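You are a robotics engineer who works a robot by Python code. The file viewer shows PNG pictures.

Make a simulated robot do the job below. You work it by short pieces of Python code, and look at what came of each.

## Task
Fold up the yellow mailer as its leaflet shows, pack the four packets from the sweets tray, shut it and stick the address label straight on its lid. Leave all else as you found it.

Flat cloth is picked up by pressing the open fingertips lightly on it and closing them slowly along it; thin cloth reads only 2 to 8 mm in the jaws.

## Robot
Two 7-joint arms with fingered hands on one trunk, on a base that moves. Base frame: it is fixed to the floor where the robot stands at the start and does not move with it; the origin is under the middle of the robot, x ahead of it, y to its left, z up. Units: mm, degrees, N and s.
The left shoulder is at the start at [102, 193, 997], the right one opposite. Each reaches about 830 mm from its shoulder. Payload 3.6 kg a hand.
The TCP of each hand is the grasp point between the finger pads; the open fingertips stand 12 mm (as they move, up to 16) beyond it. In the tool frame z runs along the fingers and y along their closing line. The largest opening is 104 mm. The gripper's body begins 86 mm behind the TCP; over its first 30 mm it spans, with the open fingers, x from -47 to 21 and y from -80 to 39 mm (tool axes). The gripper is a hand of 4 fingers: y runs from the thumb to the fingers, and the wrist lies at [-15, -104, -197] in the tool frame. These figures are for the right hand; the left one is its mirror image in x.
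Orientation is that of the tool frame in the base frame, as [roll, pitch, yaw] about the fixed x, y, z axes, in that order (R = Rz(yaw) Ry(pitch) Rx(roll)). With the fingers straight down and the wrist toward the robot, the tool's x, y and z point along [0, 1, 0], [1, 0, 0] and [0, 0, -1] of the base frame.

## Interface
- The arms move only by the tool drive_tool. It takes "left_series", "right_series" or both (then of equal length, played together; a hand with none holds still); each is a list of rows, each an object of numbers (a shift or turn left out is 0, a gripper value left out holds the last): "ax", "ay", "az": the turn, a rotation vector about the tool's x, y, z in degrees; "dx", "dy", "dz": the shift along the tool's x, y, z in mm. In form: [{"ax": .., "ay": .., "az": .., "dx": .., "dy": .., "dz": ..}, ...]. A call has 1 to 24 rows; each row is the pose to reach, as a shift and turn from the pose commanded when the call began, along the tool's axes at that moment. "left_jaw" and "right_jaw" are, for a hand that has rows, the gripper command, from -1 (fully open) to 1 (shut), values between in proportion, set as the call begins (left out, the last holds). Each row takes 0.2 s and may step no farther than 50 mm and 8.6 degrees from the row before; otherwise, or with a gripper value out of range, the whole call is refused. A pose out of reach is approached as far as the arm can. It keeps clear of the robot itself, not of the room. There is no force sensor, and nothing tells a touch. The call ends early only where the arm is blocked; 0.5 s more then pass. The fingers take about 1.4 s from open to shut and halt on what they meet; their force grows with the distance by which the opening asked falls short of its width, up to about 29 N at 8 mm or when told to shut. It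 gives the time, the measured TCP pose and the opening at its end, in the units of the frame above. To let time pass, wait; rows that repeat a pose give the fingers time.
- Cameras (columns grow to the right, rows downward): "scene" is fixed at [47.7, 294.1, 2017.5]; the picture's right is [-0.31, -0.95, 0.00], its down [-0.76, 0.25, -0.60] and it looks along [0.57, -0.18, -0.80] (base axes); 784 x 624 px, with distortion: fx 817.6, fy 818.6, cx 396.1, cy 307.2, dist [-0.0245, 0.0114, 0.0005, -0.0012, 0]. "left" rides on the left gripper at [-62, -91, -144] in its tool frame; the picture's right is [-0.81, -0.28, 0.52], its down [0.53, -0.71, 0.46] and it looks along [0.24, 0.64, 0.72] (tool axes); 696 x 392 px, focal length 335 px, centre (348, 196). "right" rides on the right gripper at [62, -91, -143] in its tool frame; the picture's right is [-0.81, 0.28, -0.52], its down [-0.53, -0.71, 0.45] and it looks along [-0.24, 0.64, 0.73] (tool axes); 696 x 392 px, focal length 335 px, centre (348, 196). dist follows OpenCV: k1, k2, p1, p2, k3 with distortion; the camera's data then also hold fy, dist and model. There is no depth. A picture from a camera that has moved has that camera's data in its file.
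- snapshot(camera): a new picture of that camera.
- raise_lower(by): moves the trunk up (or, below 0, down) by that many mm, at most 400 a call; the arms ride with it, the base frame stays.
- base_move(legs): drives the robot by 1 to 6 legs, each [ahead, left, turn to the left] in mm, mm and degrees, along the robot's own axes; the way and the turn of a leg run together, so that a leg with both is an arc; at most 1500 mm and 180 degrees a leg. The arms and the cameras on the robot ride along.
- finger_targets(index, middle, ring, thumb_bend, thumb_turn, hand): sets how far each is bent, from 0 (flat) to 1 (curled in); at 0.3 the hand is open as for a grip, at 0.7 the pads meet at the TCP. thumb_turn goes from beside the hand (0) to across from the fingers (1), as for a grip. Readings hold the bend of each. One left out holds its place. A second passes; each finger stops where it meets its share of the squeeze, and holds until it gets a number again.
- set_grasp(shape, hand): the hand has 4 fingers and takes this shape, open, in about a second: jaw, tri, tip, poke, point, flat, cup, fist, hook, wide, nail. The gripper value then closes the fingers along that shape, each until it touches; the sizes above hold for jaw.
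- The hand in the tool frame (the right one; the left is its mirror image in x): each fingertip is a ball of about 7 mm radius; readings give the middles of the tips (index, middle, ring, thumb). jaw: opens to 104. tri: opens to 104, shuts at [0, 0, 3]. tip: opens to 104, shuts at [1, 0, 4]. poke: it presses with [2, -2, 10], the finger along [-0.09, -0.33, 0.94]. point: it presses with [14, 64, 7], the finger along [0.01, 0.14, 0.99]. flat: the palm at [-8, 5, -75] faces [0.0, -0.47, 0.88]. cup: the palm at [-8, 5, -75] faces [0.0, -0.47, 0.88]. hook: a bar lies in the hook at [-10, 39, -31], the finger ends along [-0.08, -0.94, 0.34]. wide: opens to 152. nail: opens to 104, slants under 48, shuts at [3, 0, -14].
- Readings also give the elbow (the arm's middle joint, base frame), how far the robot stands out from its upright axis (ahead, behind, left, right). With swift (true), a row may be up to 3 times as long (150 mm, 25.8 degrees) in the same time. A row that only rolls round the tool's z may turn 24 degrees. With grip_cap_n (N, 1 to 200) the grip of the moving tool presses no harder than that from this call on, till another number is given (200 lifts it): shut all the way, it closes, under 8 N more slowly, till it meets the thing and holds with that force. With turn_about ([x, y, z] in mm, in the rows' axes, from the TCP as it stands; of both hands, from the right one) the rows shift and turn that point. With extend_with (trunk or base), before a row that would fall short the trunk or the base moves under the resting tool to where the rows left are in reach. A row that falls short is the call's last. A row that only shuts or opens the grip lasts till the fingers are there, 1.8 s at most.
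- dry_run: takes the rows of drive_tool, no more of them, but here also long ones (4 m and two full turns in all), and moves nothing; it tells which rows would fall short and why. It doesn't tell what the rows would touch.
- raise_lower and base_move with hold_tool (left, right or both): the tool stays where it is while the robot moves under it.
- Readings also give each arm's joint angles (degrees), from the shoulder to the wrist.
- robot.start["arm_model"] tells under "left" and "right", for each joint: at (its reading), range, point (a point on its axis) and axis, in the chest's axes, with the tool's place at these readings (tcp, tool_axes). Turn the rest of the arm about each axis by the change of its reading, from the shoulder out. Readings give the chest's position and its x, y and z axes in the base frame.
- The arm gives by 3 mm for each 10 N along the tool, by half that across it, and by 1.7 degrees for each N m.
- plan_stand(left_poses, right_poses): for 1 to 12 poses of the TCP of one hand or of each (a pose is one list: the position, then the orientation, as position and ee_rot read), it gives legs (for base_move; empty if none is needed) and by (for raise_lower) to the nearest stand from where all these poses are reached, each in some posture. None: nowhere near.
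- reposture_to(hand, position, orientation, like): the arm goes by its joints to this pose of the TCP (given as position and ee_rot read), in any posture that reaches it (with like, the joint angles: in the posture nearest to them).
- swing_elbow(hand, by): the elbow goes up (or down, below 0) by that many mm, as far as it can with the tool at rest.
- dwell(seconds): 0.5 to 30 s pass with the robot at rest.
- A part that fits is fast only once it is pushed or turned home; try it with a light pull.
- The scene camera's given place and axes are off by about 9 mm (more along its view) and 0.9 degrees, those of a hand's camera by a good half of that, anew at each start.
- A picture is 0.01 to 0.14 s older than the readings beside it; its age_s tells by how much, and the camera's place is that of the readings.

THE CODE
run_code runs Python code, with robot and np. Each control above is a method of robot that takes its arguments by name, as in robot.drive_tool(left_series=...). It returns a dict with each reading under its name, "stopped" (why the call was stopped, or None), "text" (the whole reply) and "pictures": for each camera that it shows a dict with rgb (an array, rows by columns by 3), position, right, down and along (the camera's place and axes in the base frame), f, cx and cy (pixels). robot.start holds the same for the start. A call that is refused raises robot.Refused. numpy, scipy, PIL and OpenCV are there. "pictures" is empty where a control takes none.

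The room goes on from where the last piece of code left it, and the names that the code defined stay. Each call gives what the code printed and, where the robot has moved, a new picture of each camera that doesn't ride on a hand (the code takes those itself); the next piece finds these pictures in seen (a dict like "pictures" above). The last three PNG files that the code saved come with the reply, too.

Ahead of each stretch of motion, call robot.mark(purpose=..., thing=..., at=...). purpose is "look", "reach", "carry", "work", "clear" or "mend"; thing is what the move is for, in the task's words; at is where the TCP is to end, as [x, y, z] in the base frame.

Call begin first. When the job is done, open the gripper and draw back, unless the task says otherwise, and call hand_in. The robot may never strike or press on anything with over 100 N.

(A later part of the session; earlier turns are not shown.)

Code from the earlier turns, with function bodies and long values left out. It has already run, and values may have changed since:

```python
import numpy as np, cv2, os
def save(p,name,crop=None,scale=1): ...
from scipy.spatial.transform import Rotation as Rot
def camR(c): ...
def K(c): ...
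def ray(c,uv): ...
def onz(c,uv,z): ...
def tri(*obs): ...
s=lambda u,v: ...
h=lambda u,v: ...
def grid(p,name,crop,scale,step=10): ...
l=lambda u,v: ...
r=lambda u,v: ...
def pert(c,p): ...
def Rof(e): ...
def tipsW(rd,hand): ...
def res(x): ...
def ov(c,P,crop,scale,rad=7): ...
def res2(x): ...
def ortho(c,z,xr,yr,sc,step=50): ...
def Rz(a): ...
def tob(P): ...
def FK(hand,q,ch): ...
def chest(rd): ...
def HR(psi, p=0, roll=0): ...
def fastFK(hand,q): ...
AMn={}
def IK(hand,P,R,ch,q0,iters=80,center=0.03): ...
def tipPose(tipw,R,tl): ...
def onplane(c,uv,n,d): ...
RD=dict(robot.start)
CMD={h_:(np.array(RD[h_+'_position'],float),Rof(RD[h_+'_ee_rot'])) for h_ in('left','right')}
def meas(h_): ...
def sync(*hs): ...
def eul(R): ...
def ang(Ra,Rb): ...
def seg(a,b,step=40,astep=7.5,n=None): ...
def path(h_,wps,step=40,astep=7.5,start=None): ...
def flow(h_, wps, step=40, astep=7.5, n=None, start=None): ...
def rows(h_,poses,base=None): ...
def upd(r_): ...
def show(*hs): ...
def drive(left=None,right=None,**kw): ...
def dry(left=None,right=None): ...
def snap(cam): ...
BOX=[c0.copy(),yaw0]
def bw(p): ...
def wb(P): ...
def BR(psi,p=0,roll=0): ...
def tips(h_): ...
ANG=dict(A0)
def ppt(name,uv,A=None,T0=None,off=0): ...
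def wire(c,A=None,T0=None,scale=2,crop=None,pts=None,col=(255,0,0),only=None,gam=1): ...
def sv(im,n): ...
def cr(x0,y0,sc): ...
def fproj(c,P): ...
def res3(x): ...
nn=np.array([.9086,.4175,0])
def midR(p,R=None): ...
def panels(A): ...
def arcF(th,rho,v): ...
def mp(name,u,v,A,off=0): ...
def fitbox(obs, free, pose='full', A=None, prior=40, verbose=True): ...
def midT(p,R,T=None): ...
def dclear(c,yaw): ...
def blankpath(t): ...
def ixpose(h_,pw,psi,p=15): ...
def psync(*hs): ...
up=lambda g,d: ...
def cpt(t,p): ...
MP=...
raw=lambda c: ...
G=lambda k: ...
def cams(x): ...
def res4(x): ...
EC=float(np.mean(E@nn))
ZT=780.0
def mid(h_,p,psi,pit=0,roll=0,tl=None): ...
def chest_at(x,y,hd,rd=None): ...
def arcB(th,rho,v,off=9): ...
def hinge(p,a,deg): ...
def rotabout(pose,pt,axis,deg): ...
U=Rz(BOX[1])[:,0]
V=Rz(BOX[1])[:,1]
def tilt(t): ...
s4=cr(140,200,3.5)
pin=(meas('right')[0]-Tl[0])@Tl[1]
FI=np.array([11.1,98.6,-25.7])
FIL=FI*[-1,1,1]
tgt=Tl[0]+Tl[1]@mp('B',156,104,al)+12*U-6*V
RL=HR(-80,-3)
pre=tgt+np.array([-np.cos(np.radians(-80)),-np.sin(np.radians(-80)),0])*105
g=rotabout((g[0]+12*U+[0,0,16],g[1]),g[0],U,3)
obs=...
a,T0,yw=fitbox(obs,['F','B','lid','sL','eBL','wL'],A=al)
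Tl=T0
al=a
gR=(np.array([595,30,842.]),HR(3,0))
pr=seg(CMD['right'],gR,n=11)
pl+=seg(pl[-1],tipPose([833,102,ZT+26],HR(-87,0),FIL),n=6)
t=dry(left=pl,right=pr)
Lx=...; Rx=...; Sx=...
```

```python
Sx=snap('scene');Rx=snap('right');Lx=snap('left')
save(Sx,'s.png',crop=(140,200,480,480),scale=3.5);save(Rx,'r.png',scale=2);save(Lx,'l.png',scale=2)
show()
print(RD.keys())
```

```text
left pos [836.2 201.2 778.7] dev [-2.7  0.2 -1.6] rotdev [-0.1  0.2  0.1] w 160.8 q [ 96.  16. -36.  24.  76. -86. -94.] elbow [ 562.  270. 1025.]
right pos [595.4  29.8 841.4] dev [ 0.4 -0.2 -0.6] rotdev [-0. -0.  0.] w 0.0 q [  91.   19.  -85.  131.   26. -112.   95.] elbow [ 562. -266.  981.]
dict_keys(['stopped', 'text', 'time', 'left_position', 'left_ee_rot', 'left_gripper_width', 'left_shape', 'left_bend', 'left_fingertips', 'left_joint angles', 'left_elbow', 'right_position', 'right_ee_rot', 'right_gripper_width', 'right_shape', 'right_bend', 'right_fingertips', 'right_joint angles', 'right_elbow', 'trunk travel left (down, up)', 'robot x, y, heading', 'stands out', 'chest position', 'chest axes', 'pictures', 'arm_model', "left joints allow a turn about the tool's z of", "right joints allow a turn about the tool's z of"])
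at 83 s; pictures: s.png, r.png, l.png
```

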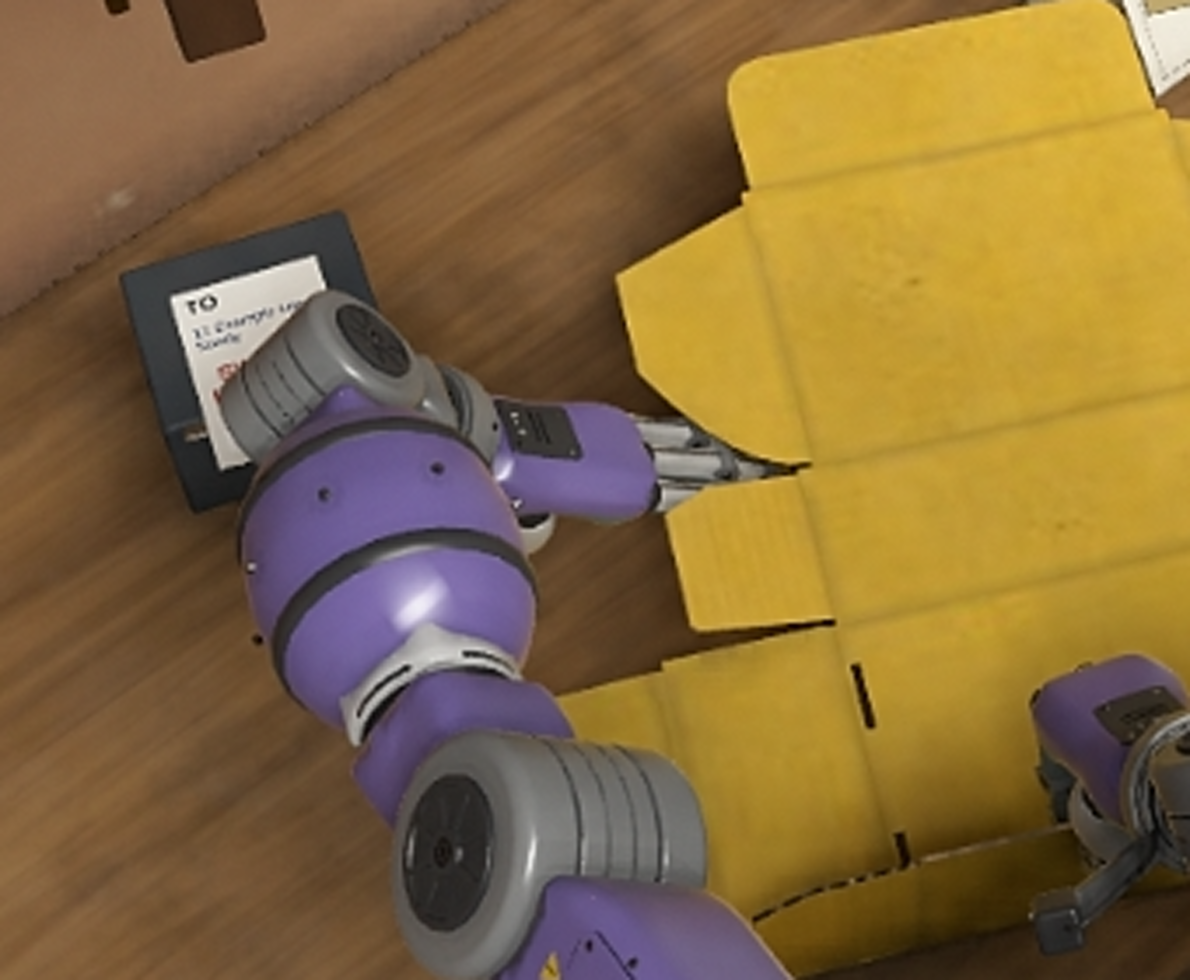

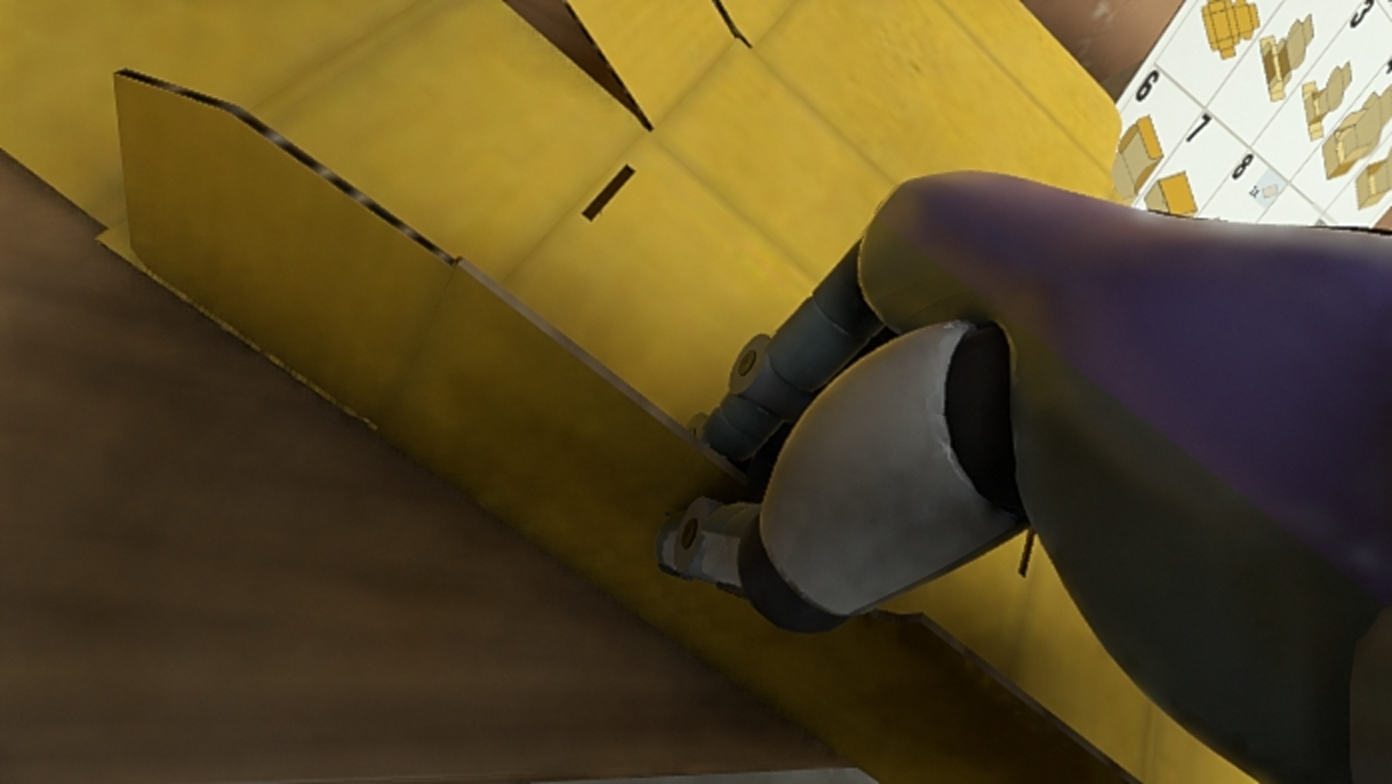

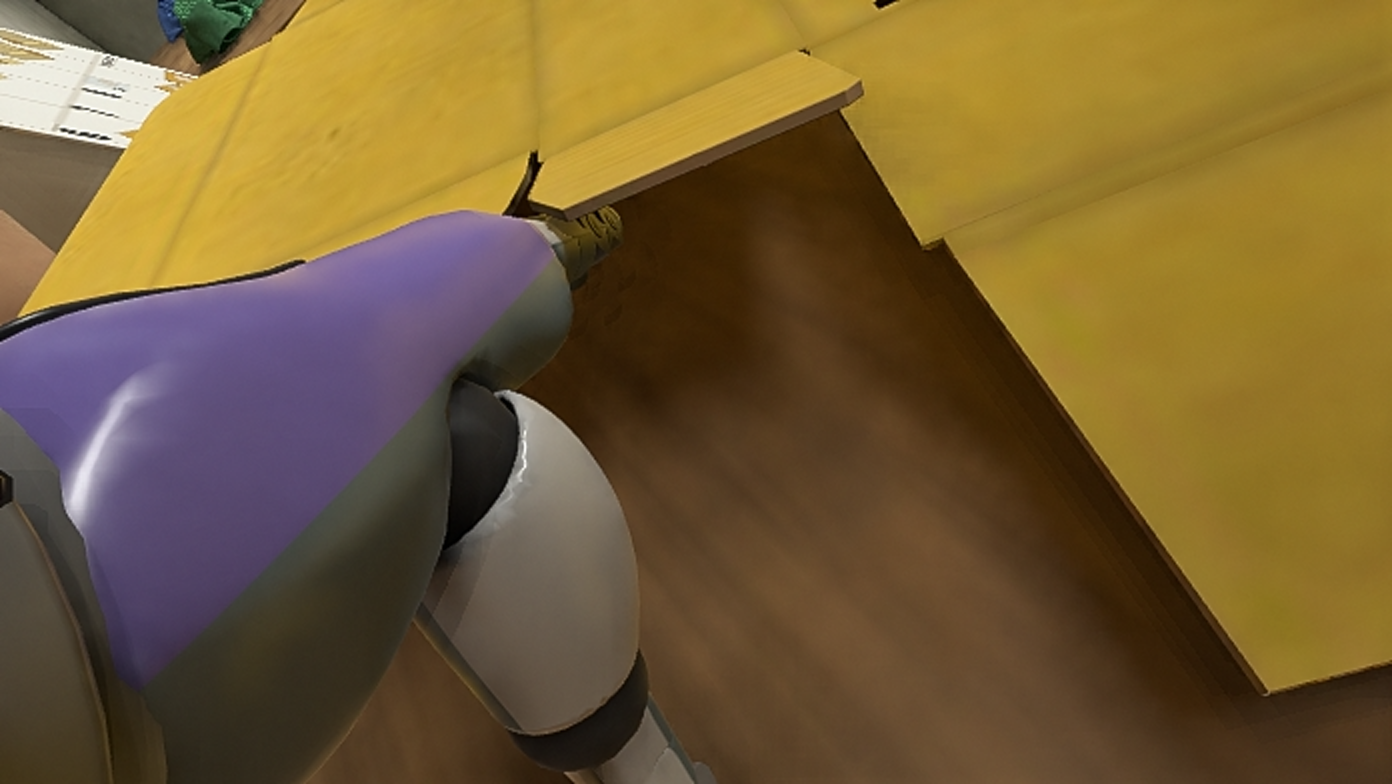

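```python
def O(c,name,px): return (c,)+MP[name]+(px,)
obs=[O(Sx,'slotLB',s4(864,695)),O(Sx,'cLB',s4(834,622)),O(Sx,'lidL',s4(810,466)),O(Sx,'lidLtop',s4(745,193)),O(Sx,'wingL1',s4(616,275)),O(Sx,'wingL2',s4(638,373)),O(Sx,'earLB',s4(667,515)),O(Sx,'sideLB',s4(663,661)),O(Sx,'lidRtop',s4(1167,111)),
O(Rx,'slotLB',h(609,192)),O(Rx,'cLB',h(651,128)),O(Rx,'lidL',h(749,46)),O(Rx,'frontL',h(458,259)),O(Rx,'earLF',h(116,73)),
O(Lx,'sideLB',h(925,247)),O(Lx,'flapLB',h(1267,692)),O(Lx,'cLB',h(806,50)),O(Lx,'lidL',h(536,152)),O(Lx,'earLB',h(567,210))]
BOX[0]=np.array([680.,-15,782]);BOX[1]=1.
a1,T1,y1=fitbox(obs,['F','B','lid','wL','eBL','eFL','sL'])
sv(wire(Sx,a1,T1,scale=3.5,crop=(140,200,480,480),pts=tips('left')),'s.png');sv(wire(Rx,a1,T1),'r.png');sv(wire(Lx,a1,T1,pts=tips('left')),'l.png')
print(tips('left'),tips('right'))
print([(np.array(t)-T1[0])@T1[1] for t in tips('left')])
```

```text
pos [666.5 -18.5 800.5] roll,pitch [-0.4 -9.8] yaw -3.56 {'F': (103.0, 0.9), 'B': (2.8, 0.7), 'lid': (0.0, 1.3), 'wL': (2.0, 3.0), 'eBL': (22.2, 0.6), 'eFL': (0.7, 0.5), 'sL': (-0.2, 0.5)}
res [0.2 0.5 0.9 0.7 0.7 0.8 0.7 0.5 0.8 2.9 4.3 3.5 0.2 0.2 0.6 1.7 1.9 1.1 0.7]
[[831.4 101.7 806.8]
 [853.1  95.3 798.6]
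 [873.8 105.2 803.5]
 [853.8 275.6 787.3]] [[598.2  36.3 837.6]
 [596.8  20.3 838.2]
 [597.5   3.3 841. ]
 [585.7  29.8 839.2]]
[array([155.9, 130.4, -19.5]), array([176.3, 125.4, -31.3]), array([196.9, 136.6, -29.9]), array([164.1, 305.4, -39.5])]
at 83 s; pictures: s.png, r.png, l.png
```

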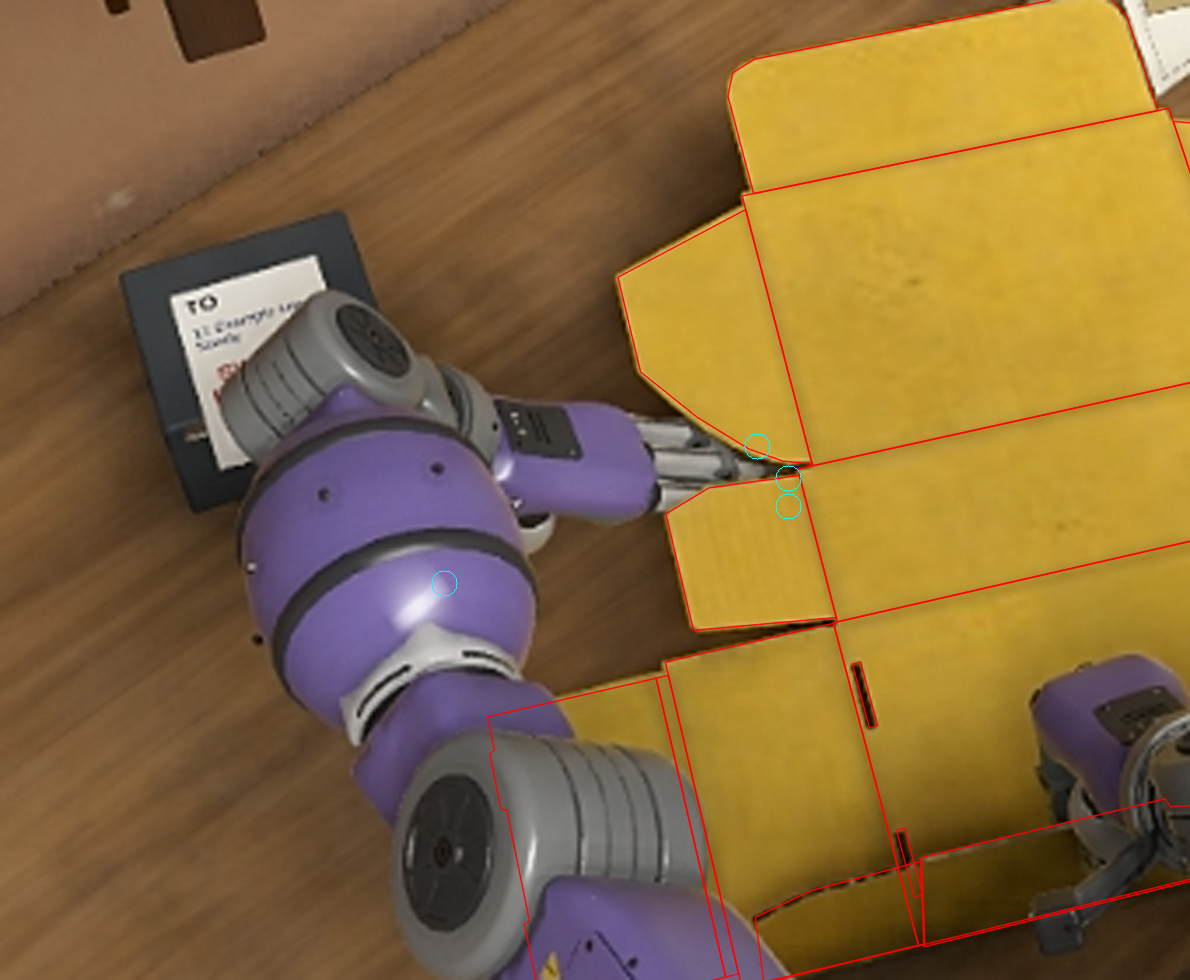

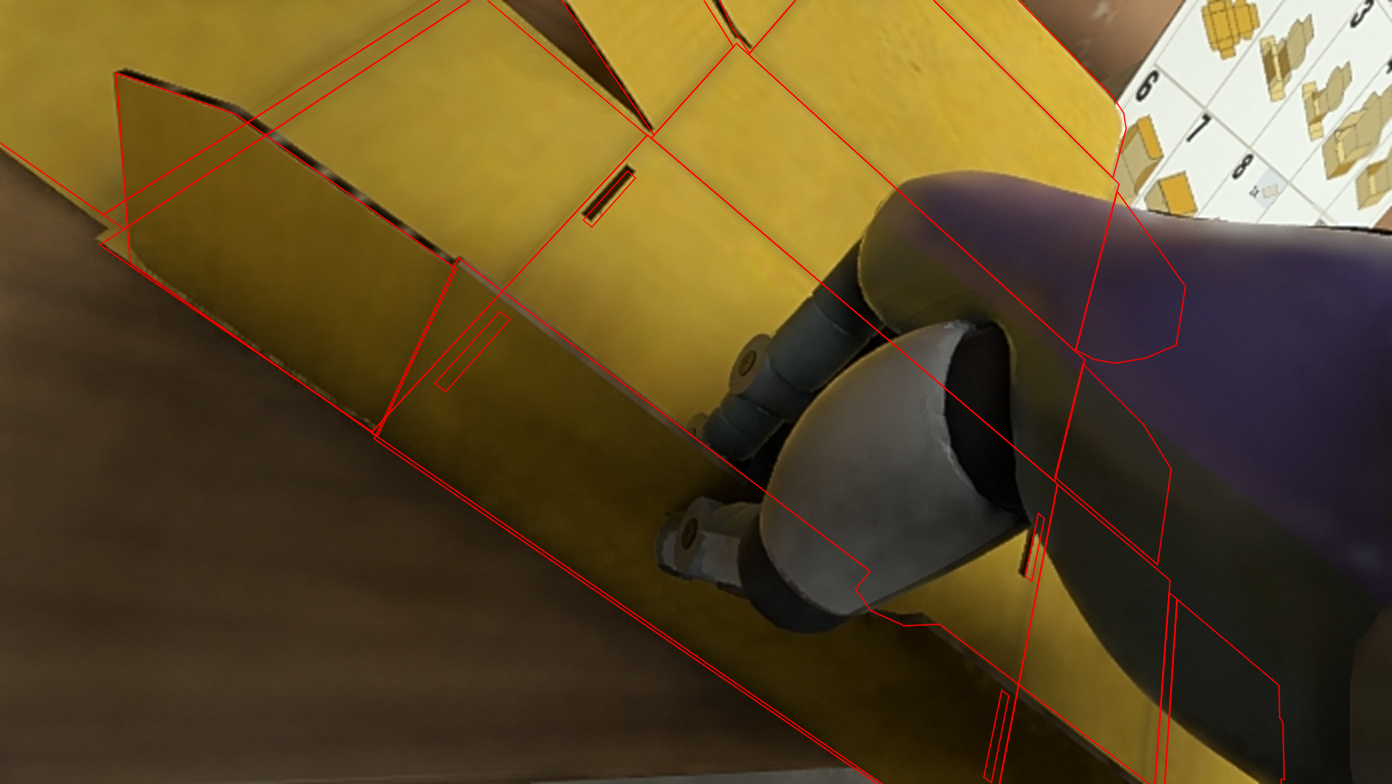

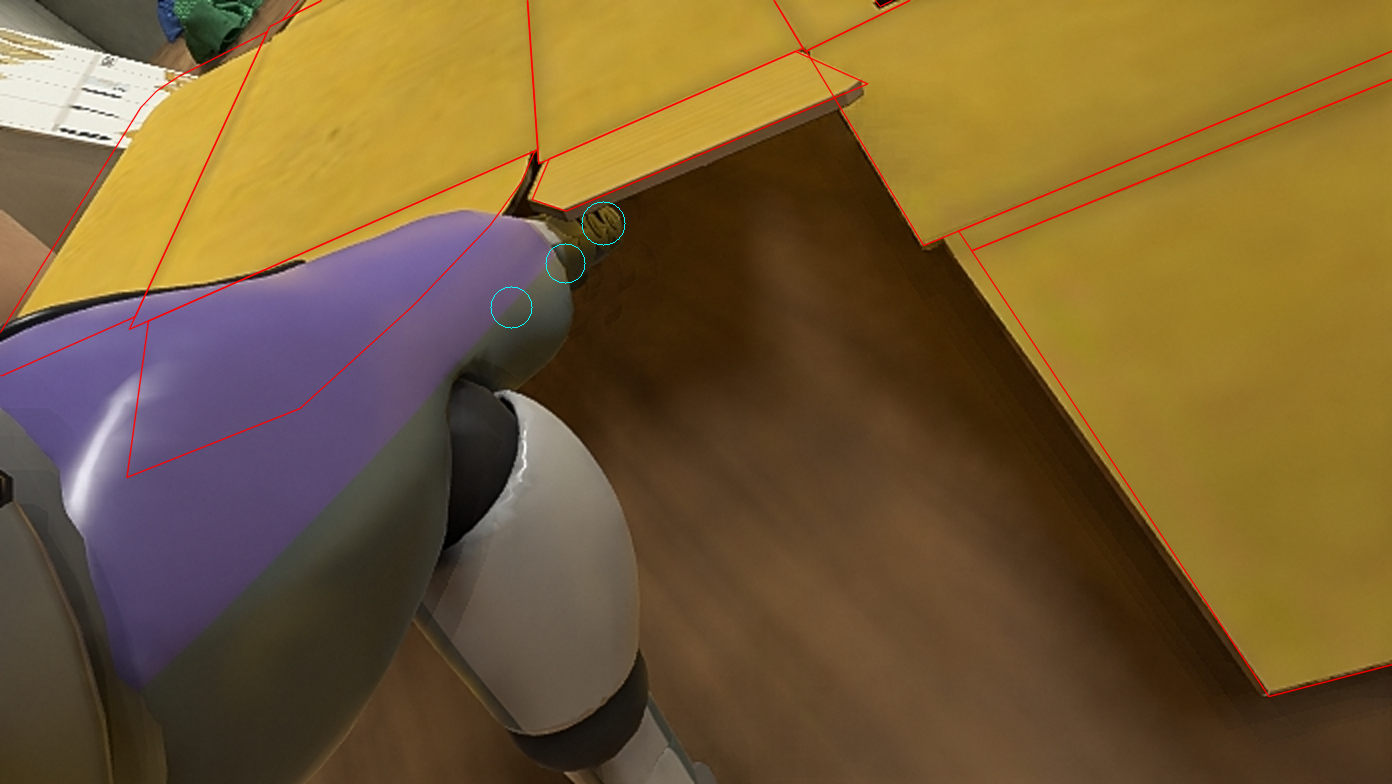

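```python
BOX[0]=np.array([667.7,-18.6,782.]);BOX[1]=-3.56
print(AMn['right']['rg'])
print(wb(meas('right')[0]),[wb(t) for t in tips('left')])
for psi,p,v in[(6,-4,40),(10,-4,40),(6,-3,30),(15,-4,40)]:
    g=(bw([-80,v,788-782]),BR(psi,p))
    q,e,_=IK('right',g[0],g[1],chest(RD),RD['right_joint angles']);print(psi,p,v,np.round(q),round(e,2))
```

```text
[[ -66.  170.]
 [ -23.  147.]
 [-147.  147.]
 [   2.  144.]
 [-164.  164.]
 [-115.  115.]
 [-172.  172.]]
[-75.2  43.8  59.4] [array([155.9, 130.3,  24.8]), array([178. , 125.2,  16.6]), array([198. , 136.4,  21.5]), array([167.5, 305.2,   5.3])]
6 -4 40 [ 100.   20. -101.  126.   32.  -98.  107.] 0.0
10 -4 40 [ 98.  22. -99. 127.  30. -96. 102.] 0.0
6 -3 30 [  98.   22. -101.  128.   30.  -99.  106.] 0.0
15 -4 40 [ 96.  24. -97. 128.  29. -94.  95.] 0.0
at 83 s; pictures: none, as the robot has not moved
```

```python
gR=(bw([-80,42,791-782]),BR(6,-4))
robot.mark(purpose='work',thing='yellow mailer: hold the base down',at=list(gR[0]))
a=CMD['right'];m1=(a[0]+[-2,0,-5],BR(6,-1));m2=(bw([-80,42,28]),BR(6,-4))
pR=seg(a,m1,n=3)+seg(m1,m2,n=4)+seg(m2,gR,n=4)
drive(right=pR,right_jaw=-0.75);show()
Sx=snap('scene');Rx=snap('right');Lx=snap('left')
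A=dict(ANG);A.update(F=90,B=25,eBL=30)
sv(wire(Sx,A,scale=3.5,crop=(140,200,480,480),pts=tips('left')),'s.png');sv(wire(Rx,A),'r.png');sv(wire(Lx,A,pts=tips('left')),'l.png')
print([wb(t) for t in tips('left')],[wb(t) for t in tips('right')])
```

```text
left pos [835.8 201.7 778.3] dev [-3.1  0.7 -2. ] rotdev [0.3 0.1 0.2] w 164.4 q [ 96.  17. -36.  24.  76. -86. -94.] elbow [ 562.  268. 1025.]
right pos [593.5  28.5 796.5] dev [3.  0.2 5.5] rotdev [ 0.4 -1.5 -0.4] w 91.7 q [  87.   21.  -89.  127.   23. -106.   96.] elbow [ 552. -273.  962.]
[array([151.5, 129.7,  23.7]), array([178.2, 126.5,  16.6]), array([197.4, 135.4,  21.3]), array([158.3, 308.2,   5.7])] [array([-25.8,  52.9,   8.2]), array([-22.3,  35.3,   8.7]), array([-21.5,  20.2,  11.9]), array([-130.1,   37.1,   13.6])]
at 85 s; pictures: scene, s.png, r.png, l.png
```

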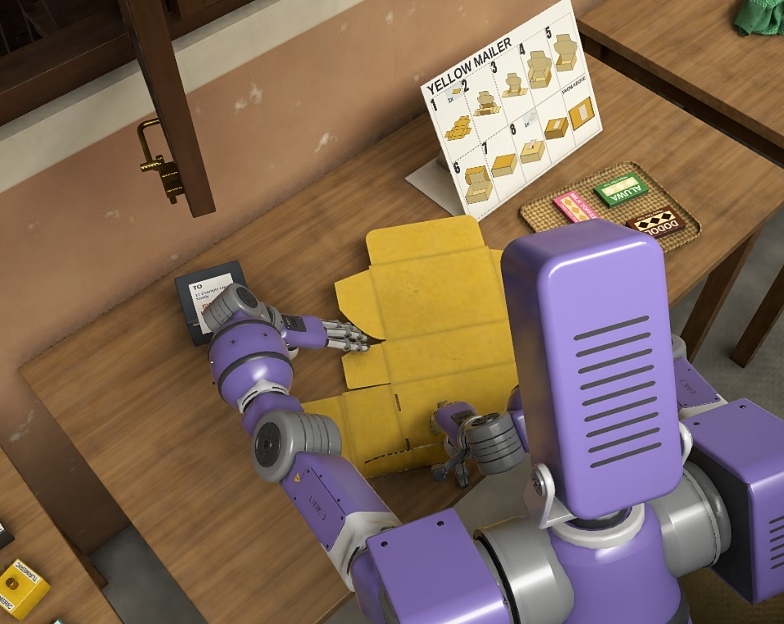

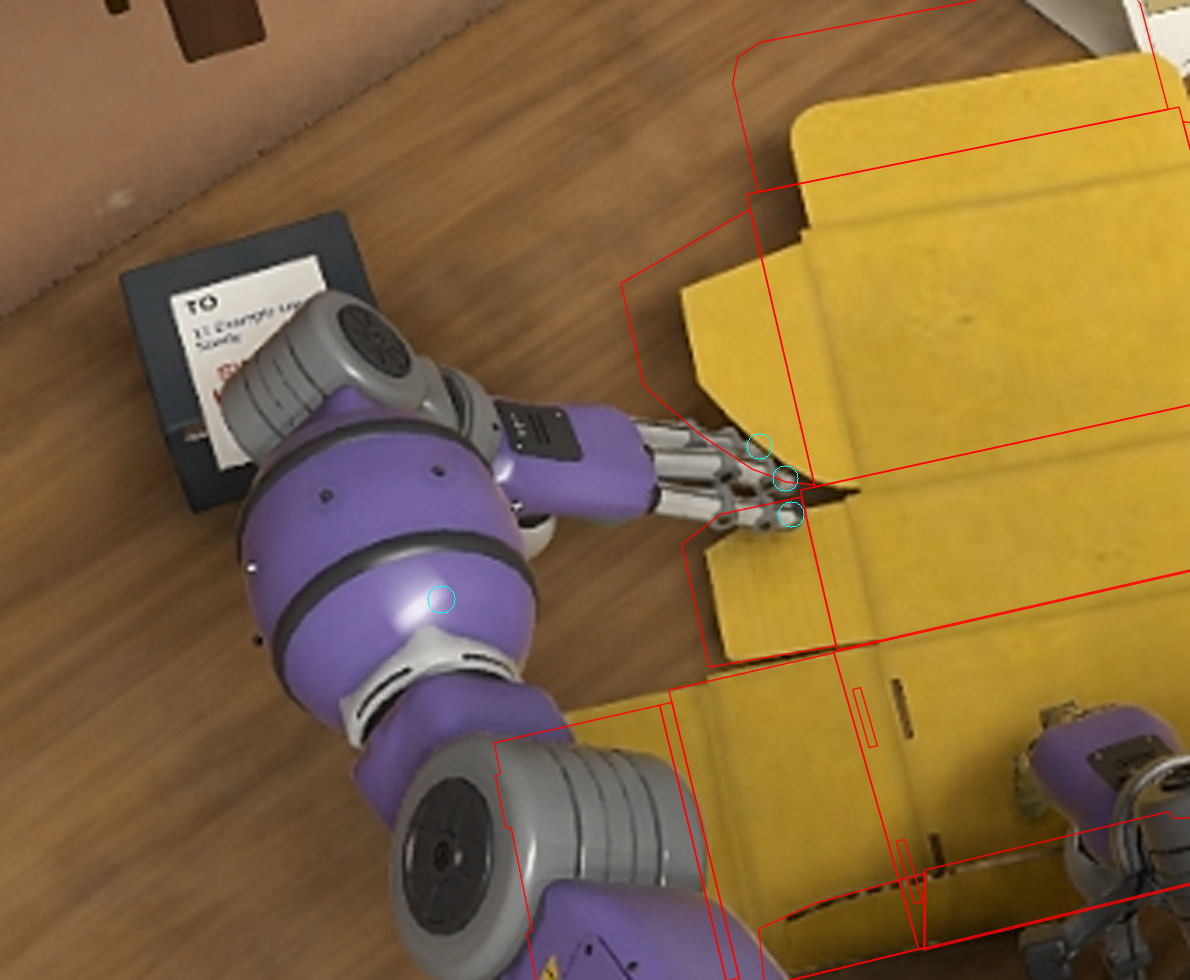

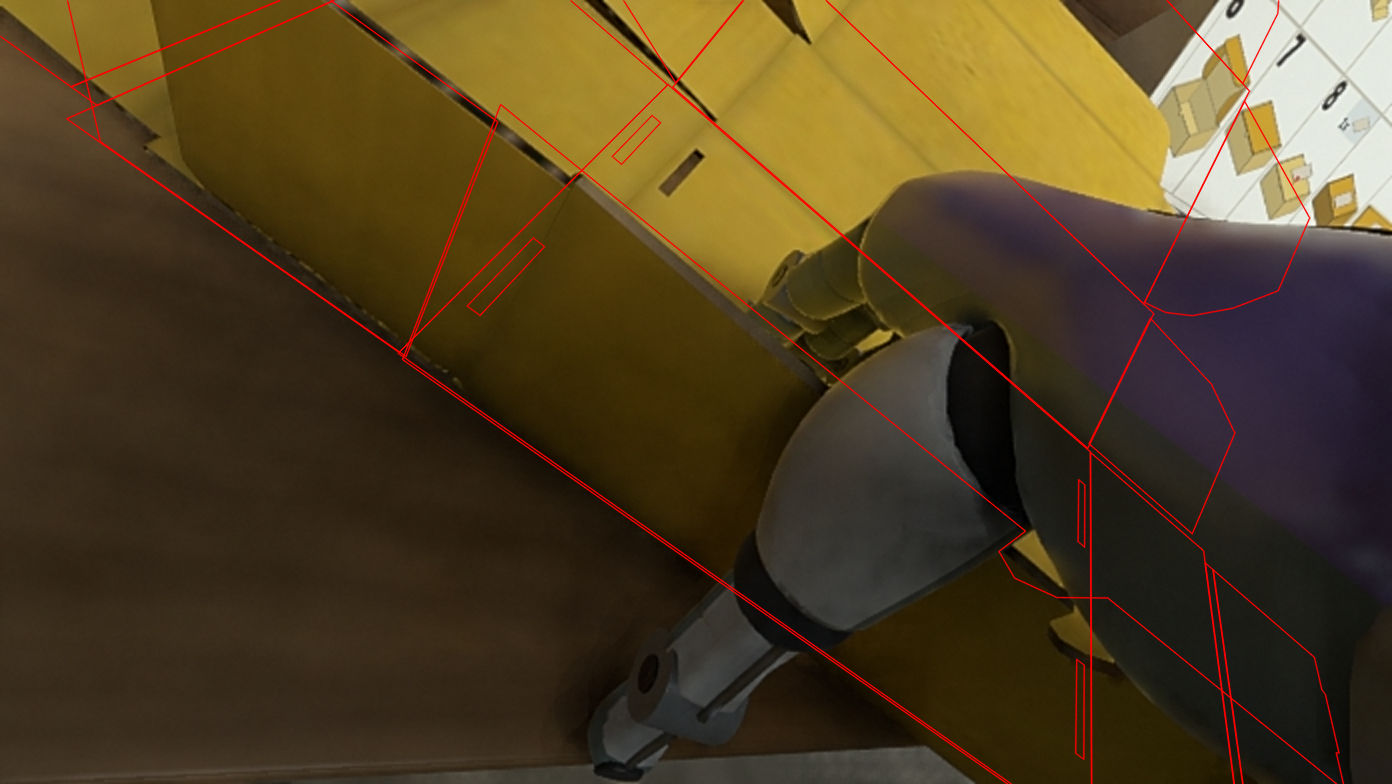

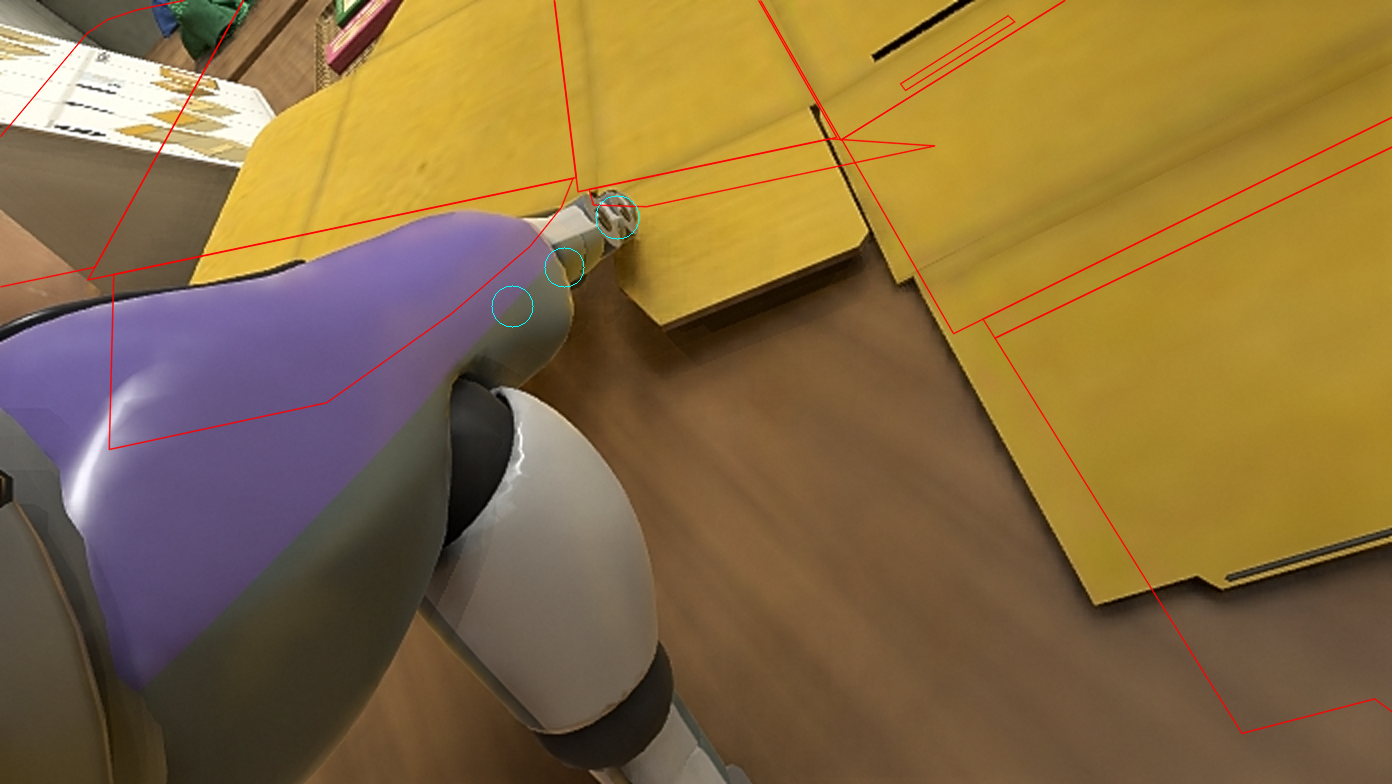

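```python
obs=[O(Sx,'slotLB',s4(903,708)),O(Sx,'cLB',s4(877,642)),O(Sx,'lidL',s4(858,491)),O(Sx,'lidLtop',s4(803,231)),O(Sx,'wingL1',s4(680,292)),O(Sx,'wingL2',s4(699,385)),O(Sx,'earLB',s4(705,553)),O(Sx,'sideLB',s4(707,676)),
O(Rx,'slotLB',h(682,172)),O(Rx,'cLB',h(716,120)),O(Rx,'lidL',h(809,42)),O(Rx,'frontL',h(578,175)),O(Rx,'sideLF',h(146,147)),
O(Lx,'sideLB',h(897,284)),O(Lx,'flapLB',h(1095,605)),O(Lx,'cLB',h(814,105)),O(Lx,'earLB',h(664,327))]
a1,T1,y1=fitbox(obs,['F','B','lid','wL','eBL','sL'])
sv(wire(Sx,a1,T1,scale=3.5,crop=(140,200,480,480),pts=tips('left')),'s.png');sv(wire(Rx,a1,T1),'r.png');sv(wire(Lx,a1,T1,pts=tips('left')),'l.png')
```

```text
pos [662.2 -36.  780.9] roll,pitch [ 0.1 -0.5] yaw -6.22 {'F': (90.1, 1.6), 'B': (8.9, 1.1), 'lid': (-0.6, 1.8), 'wL': (9.9, 2.5), 'eBL': (3.3, 1.1), 'sL': (1.2, 0.8)}
res [0.5 0.9 1.4 0.7 0.5 0.5 1.6 1.8 1.2 1.3 1.  0.2 1.  3.1 1.9 0.3 1.6]
at 85 s; pictures: s.png, r.png, l.png
```

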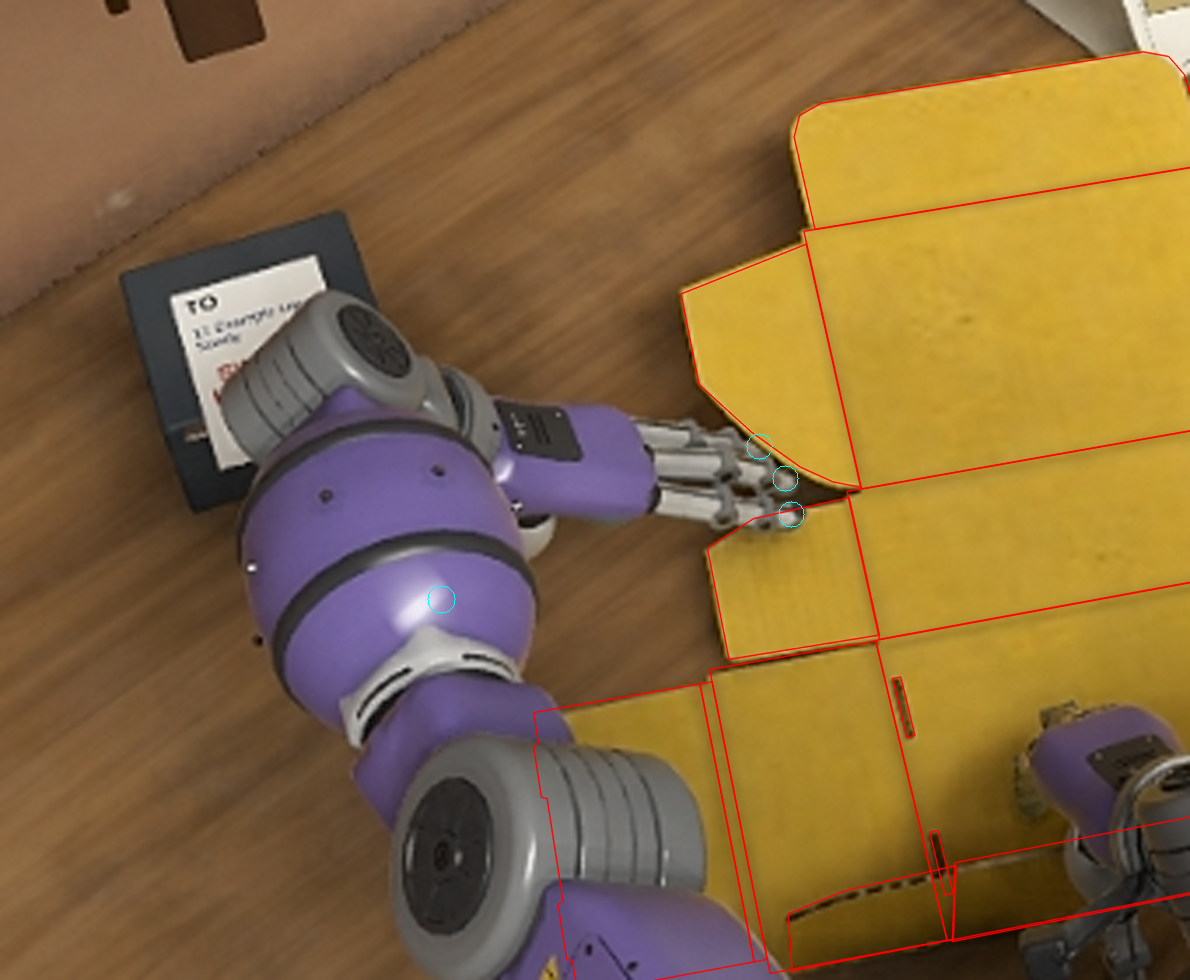

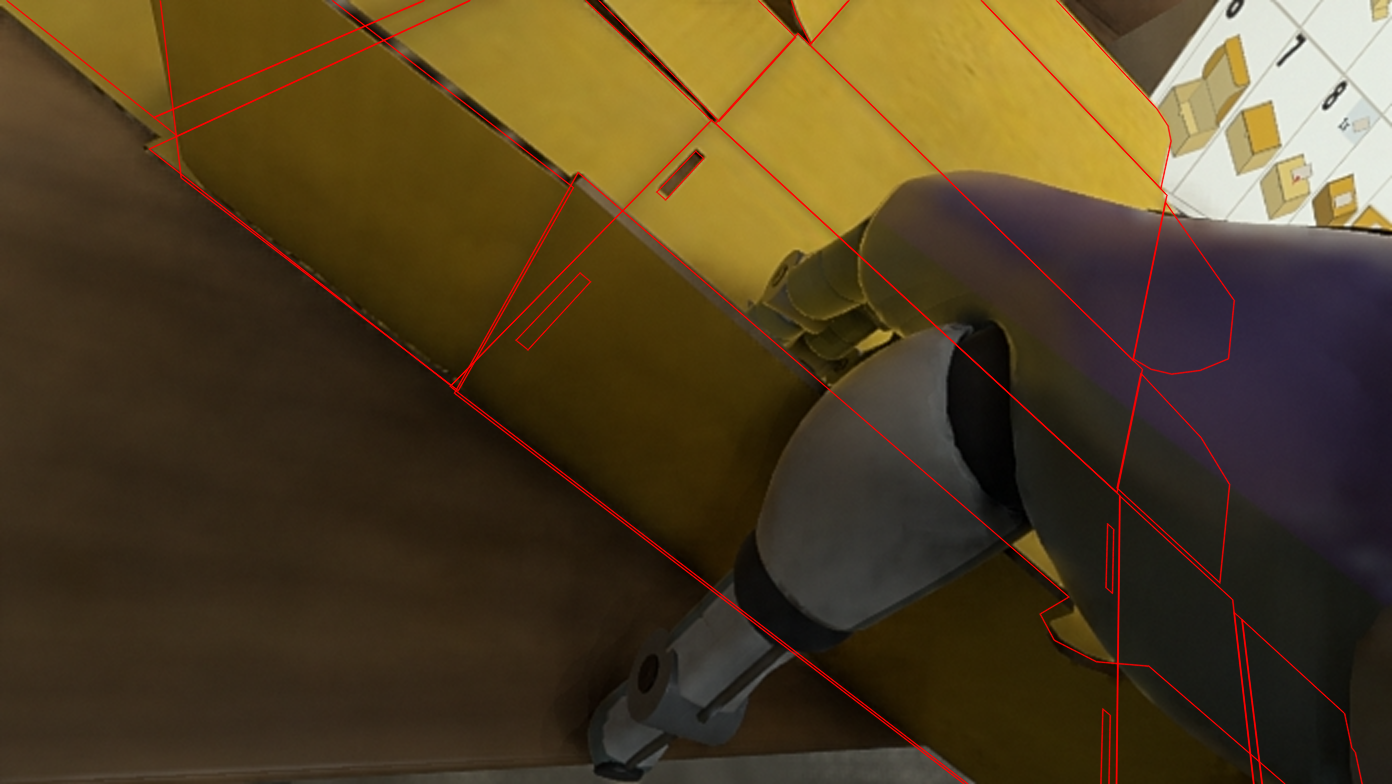

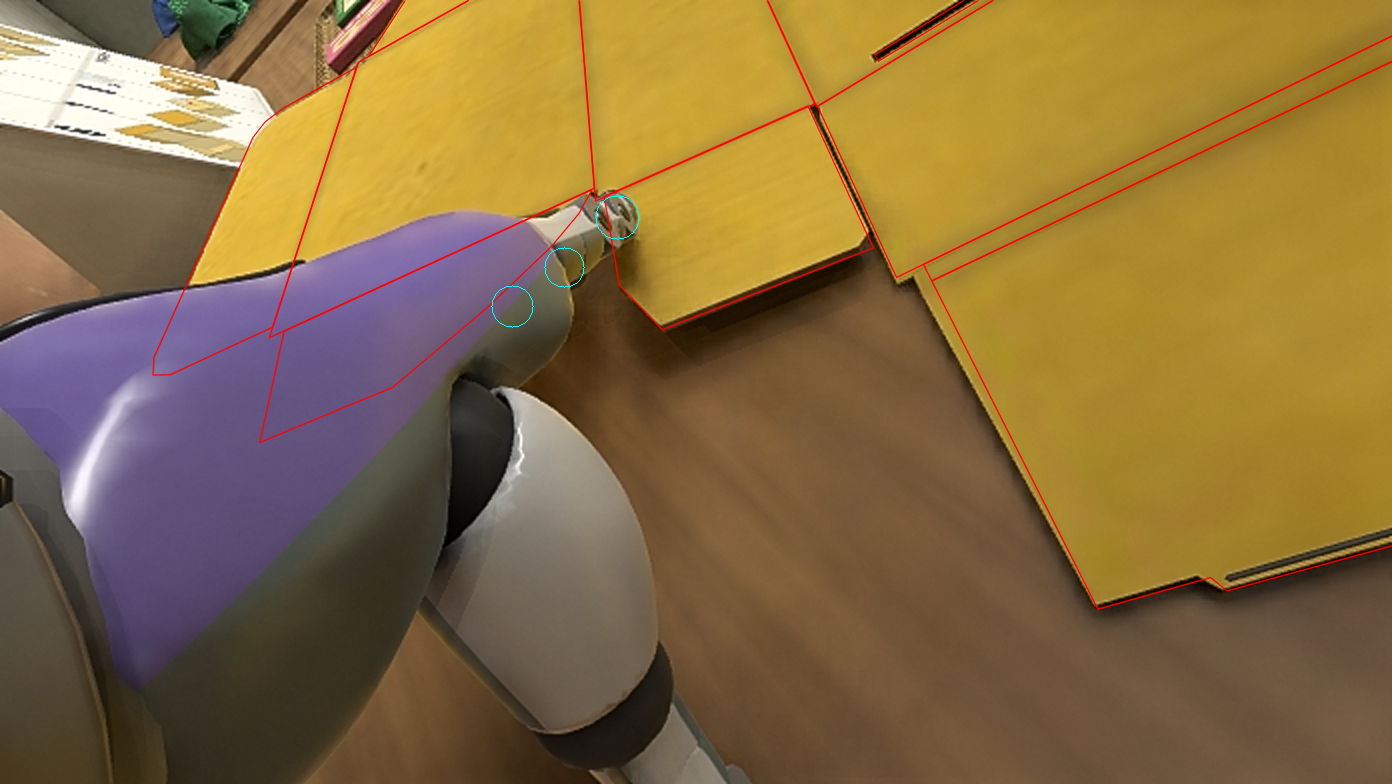

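```python
BOX[0]=np.array([662.2,-36.,782.]);BOX[1]=-6.22
ANG.update(F=90,B=0,eFR=0)
print([wb(t) for t in tips('left')])
Pm,Rm=meas('left');tlM=Rm.T@(tips('left')[1]-Pm);print(tlM)
psync('left')
dF=np.array([0,.88,.47]);dF/=np.linalg.norm(dF)
def Lp(r,phi,v,psi,p=0,rl=0):
    R=BR(psi,p)@Rot.from_rotvec(-dF*np.radians(rl)).as_matrix()
    t=np.radians(phi);return tipPose(bw([82.3+r*np.cos(t),v,r*np.sin(t)]),R,tlM)
W=[Lp(104,11,144,-79.5,-1.5,0),Lp(107,20,142,-79.5,-1.5,5),Lp(110,32,140,-81,-1,10),Lp(113,45,135,-84,0,10),Lp(112,62,128,-88,0,5)]
q=RD['left_joint angles']
tl4=[Rm.T@(t-Pm) for t in tips('left')]
for w in W:
    q,e,_=IK('left',w[0],w[1],chest(RD),q);print(np.round(q),round(e,1),[np.round(wb(w[0]+w[1]@t)) for t in tl4])
pL=path('left',[w+(8,) for w in W[:1]]+[w+(10,) for w in W[1:]]);print(len(pL));dry(left=pL)
```

```text
[array([148.9, 154.4,  23.7]), array([175.7, 152.6,  16.6]), array([194.5, 162.3,  21.3]), array([147.4, 333.1,   5.7])]
[ 11.7 105.8 -20.9]
[ 98.  18. -49.  27.  87. -83. -89.] 0.0 [array([158., 145.,  27.]), array([184., 144.,  20.]), array([203., 154.,  25.]), array([153., 324.,  13.])]
[100.  19. -53.  28.  91. -85. -83.] 0.0 [array([157., 142.,  46.]), array([183., 142.,  37.]), array([201., 153.,  40.]), array([143., 321.,  30.])]
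[102.  20. -57.  30.  95. -89. -78.] 0.0 [array([150., 140.,  69.]), array([176., 140.,  58.]), array([194., 151.,  60.]), array([132., 318.,  51.])]
[103.  23. -60.  36. 100. -90. -77.] 0.0 [array([137., 137.,  91.]), array([162., 135.,  80.]), array([181., 145.,  82.]), array([128., 315.,  69.])]
[103.  30. -63.  51. 104. -88. -76.] 0.0 [array([109., 132., 108.]), array([135., 128.,  99.]), array([155., 136., 102.]), array([122., 310.,  87.])]
13
every row is in reach
left fingertips at the last pose, as now bent (base frame): [[785.0, 84.0, 890.0], [810.0, 76.0, 881.0], [832.0, 82.0, 884.0], [817.0, 259.0, 869.0]]
at 85 s; pictures: scene
```

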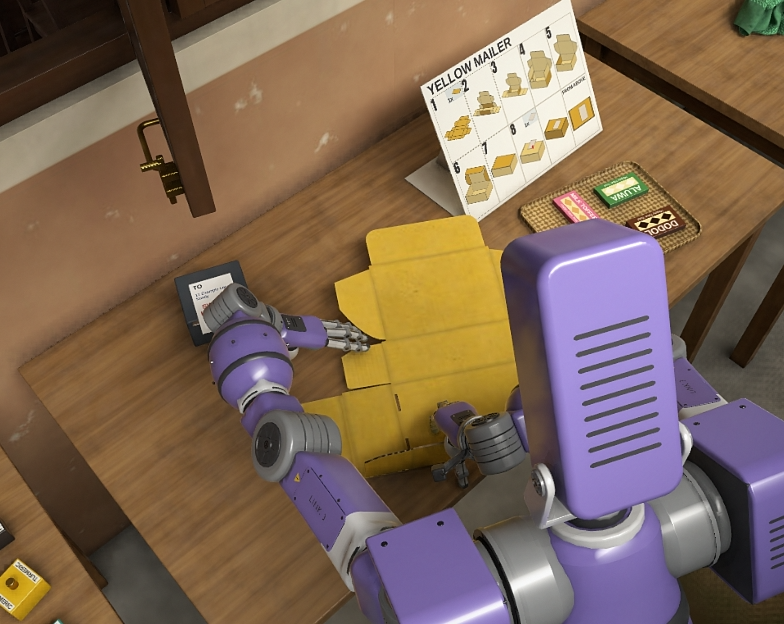

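```python
robot.mark(purpose='work',thing='yellow mailer: fold the back wall up',at=list(W[2][0]))
pL=path('left',[W[0]+(6,)]+[w+(9,) for w in W[1:3]])
pR=[up(CMD['right'],-2.)]
drive(left=pL,right=pR);show()
Sx=snap('scene');Rx=snap('right');Lx=snap('left')
A=dict(ANG);A.update(F=90,B=33,wL=18,eBL=3)
sv(wire(Sx,A,scale=3.5,crop=(140,200,480,480),pts=tips('left')),'s.png');sv(wire(Rx,A),'r.png');sv(wire(Lx,A,pts=tips('left')),'l.png')
print([wb(t) for t in tips('left')],[wb(t) for t in tips('right')])
```

```text
left pos [825.6 188.  823.8] dev [ 2.1  0.4 -0.1] rotdev [0.8 0.2 0.5] w 160.2 q [ 99.  16. -36.  29.  75. -94. -78.] elbow [ 572.  269. 1036.]
right pos [595.   30.  796.2] dev [4.5 1.7 7.2] rotdev [-0.  -2.1 -0.6] w 89.6 q [  87.   20.  -89.  127.   22. -106.   96.] elbow [ 550. -273.  965.]
[array([154. , 144.5,  64.5]), array([174.4, 138.4,  56. ]), array([196.9, 154.2,  56.4]), array([133.5, 318.2,  51.6])] [array([-23.2,  71. ,   8.4]), array([-20.3,  54.8,   8.3]), array([-17.6,  38.5,  12.4]), array([-127.2,   50.4,   12.7])]
at 88 s; pictures: scene, s.png, r.png, l.png
```

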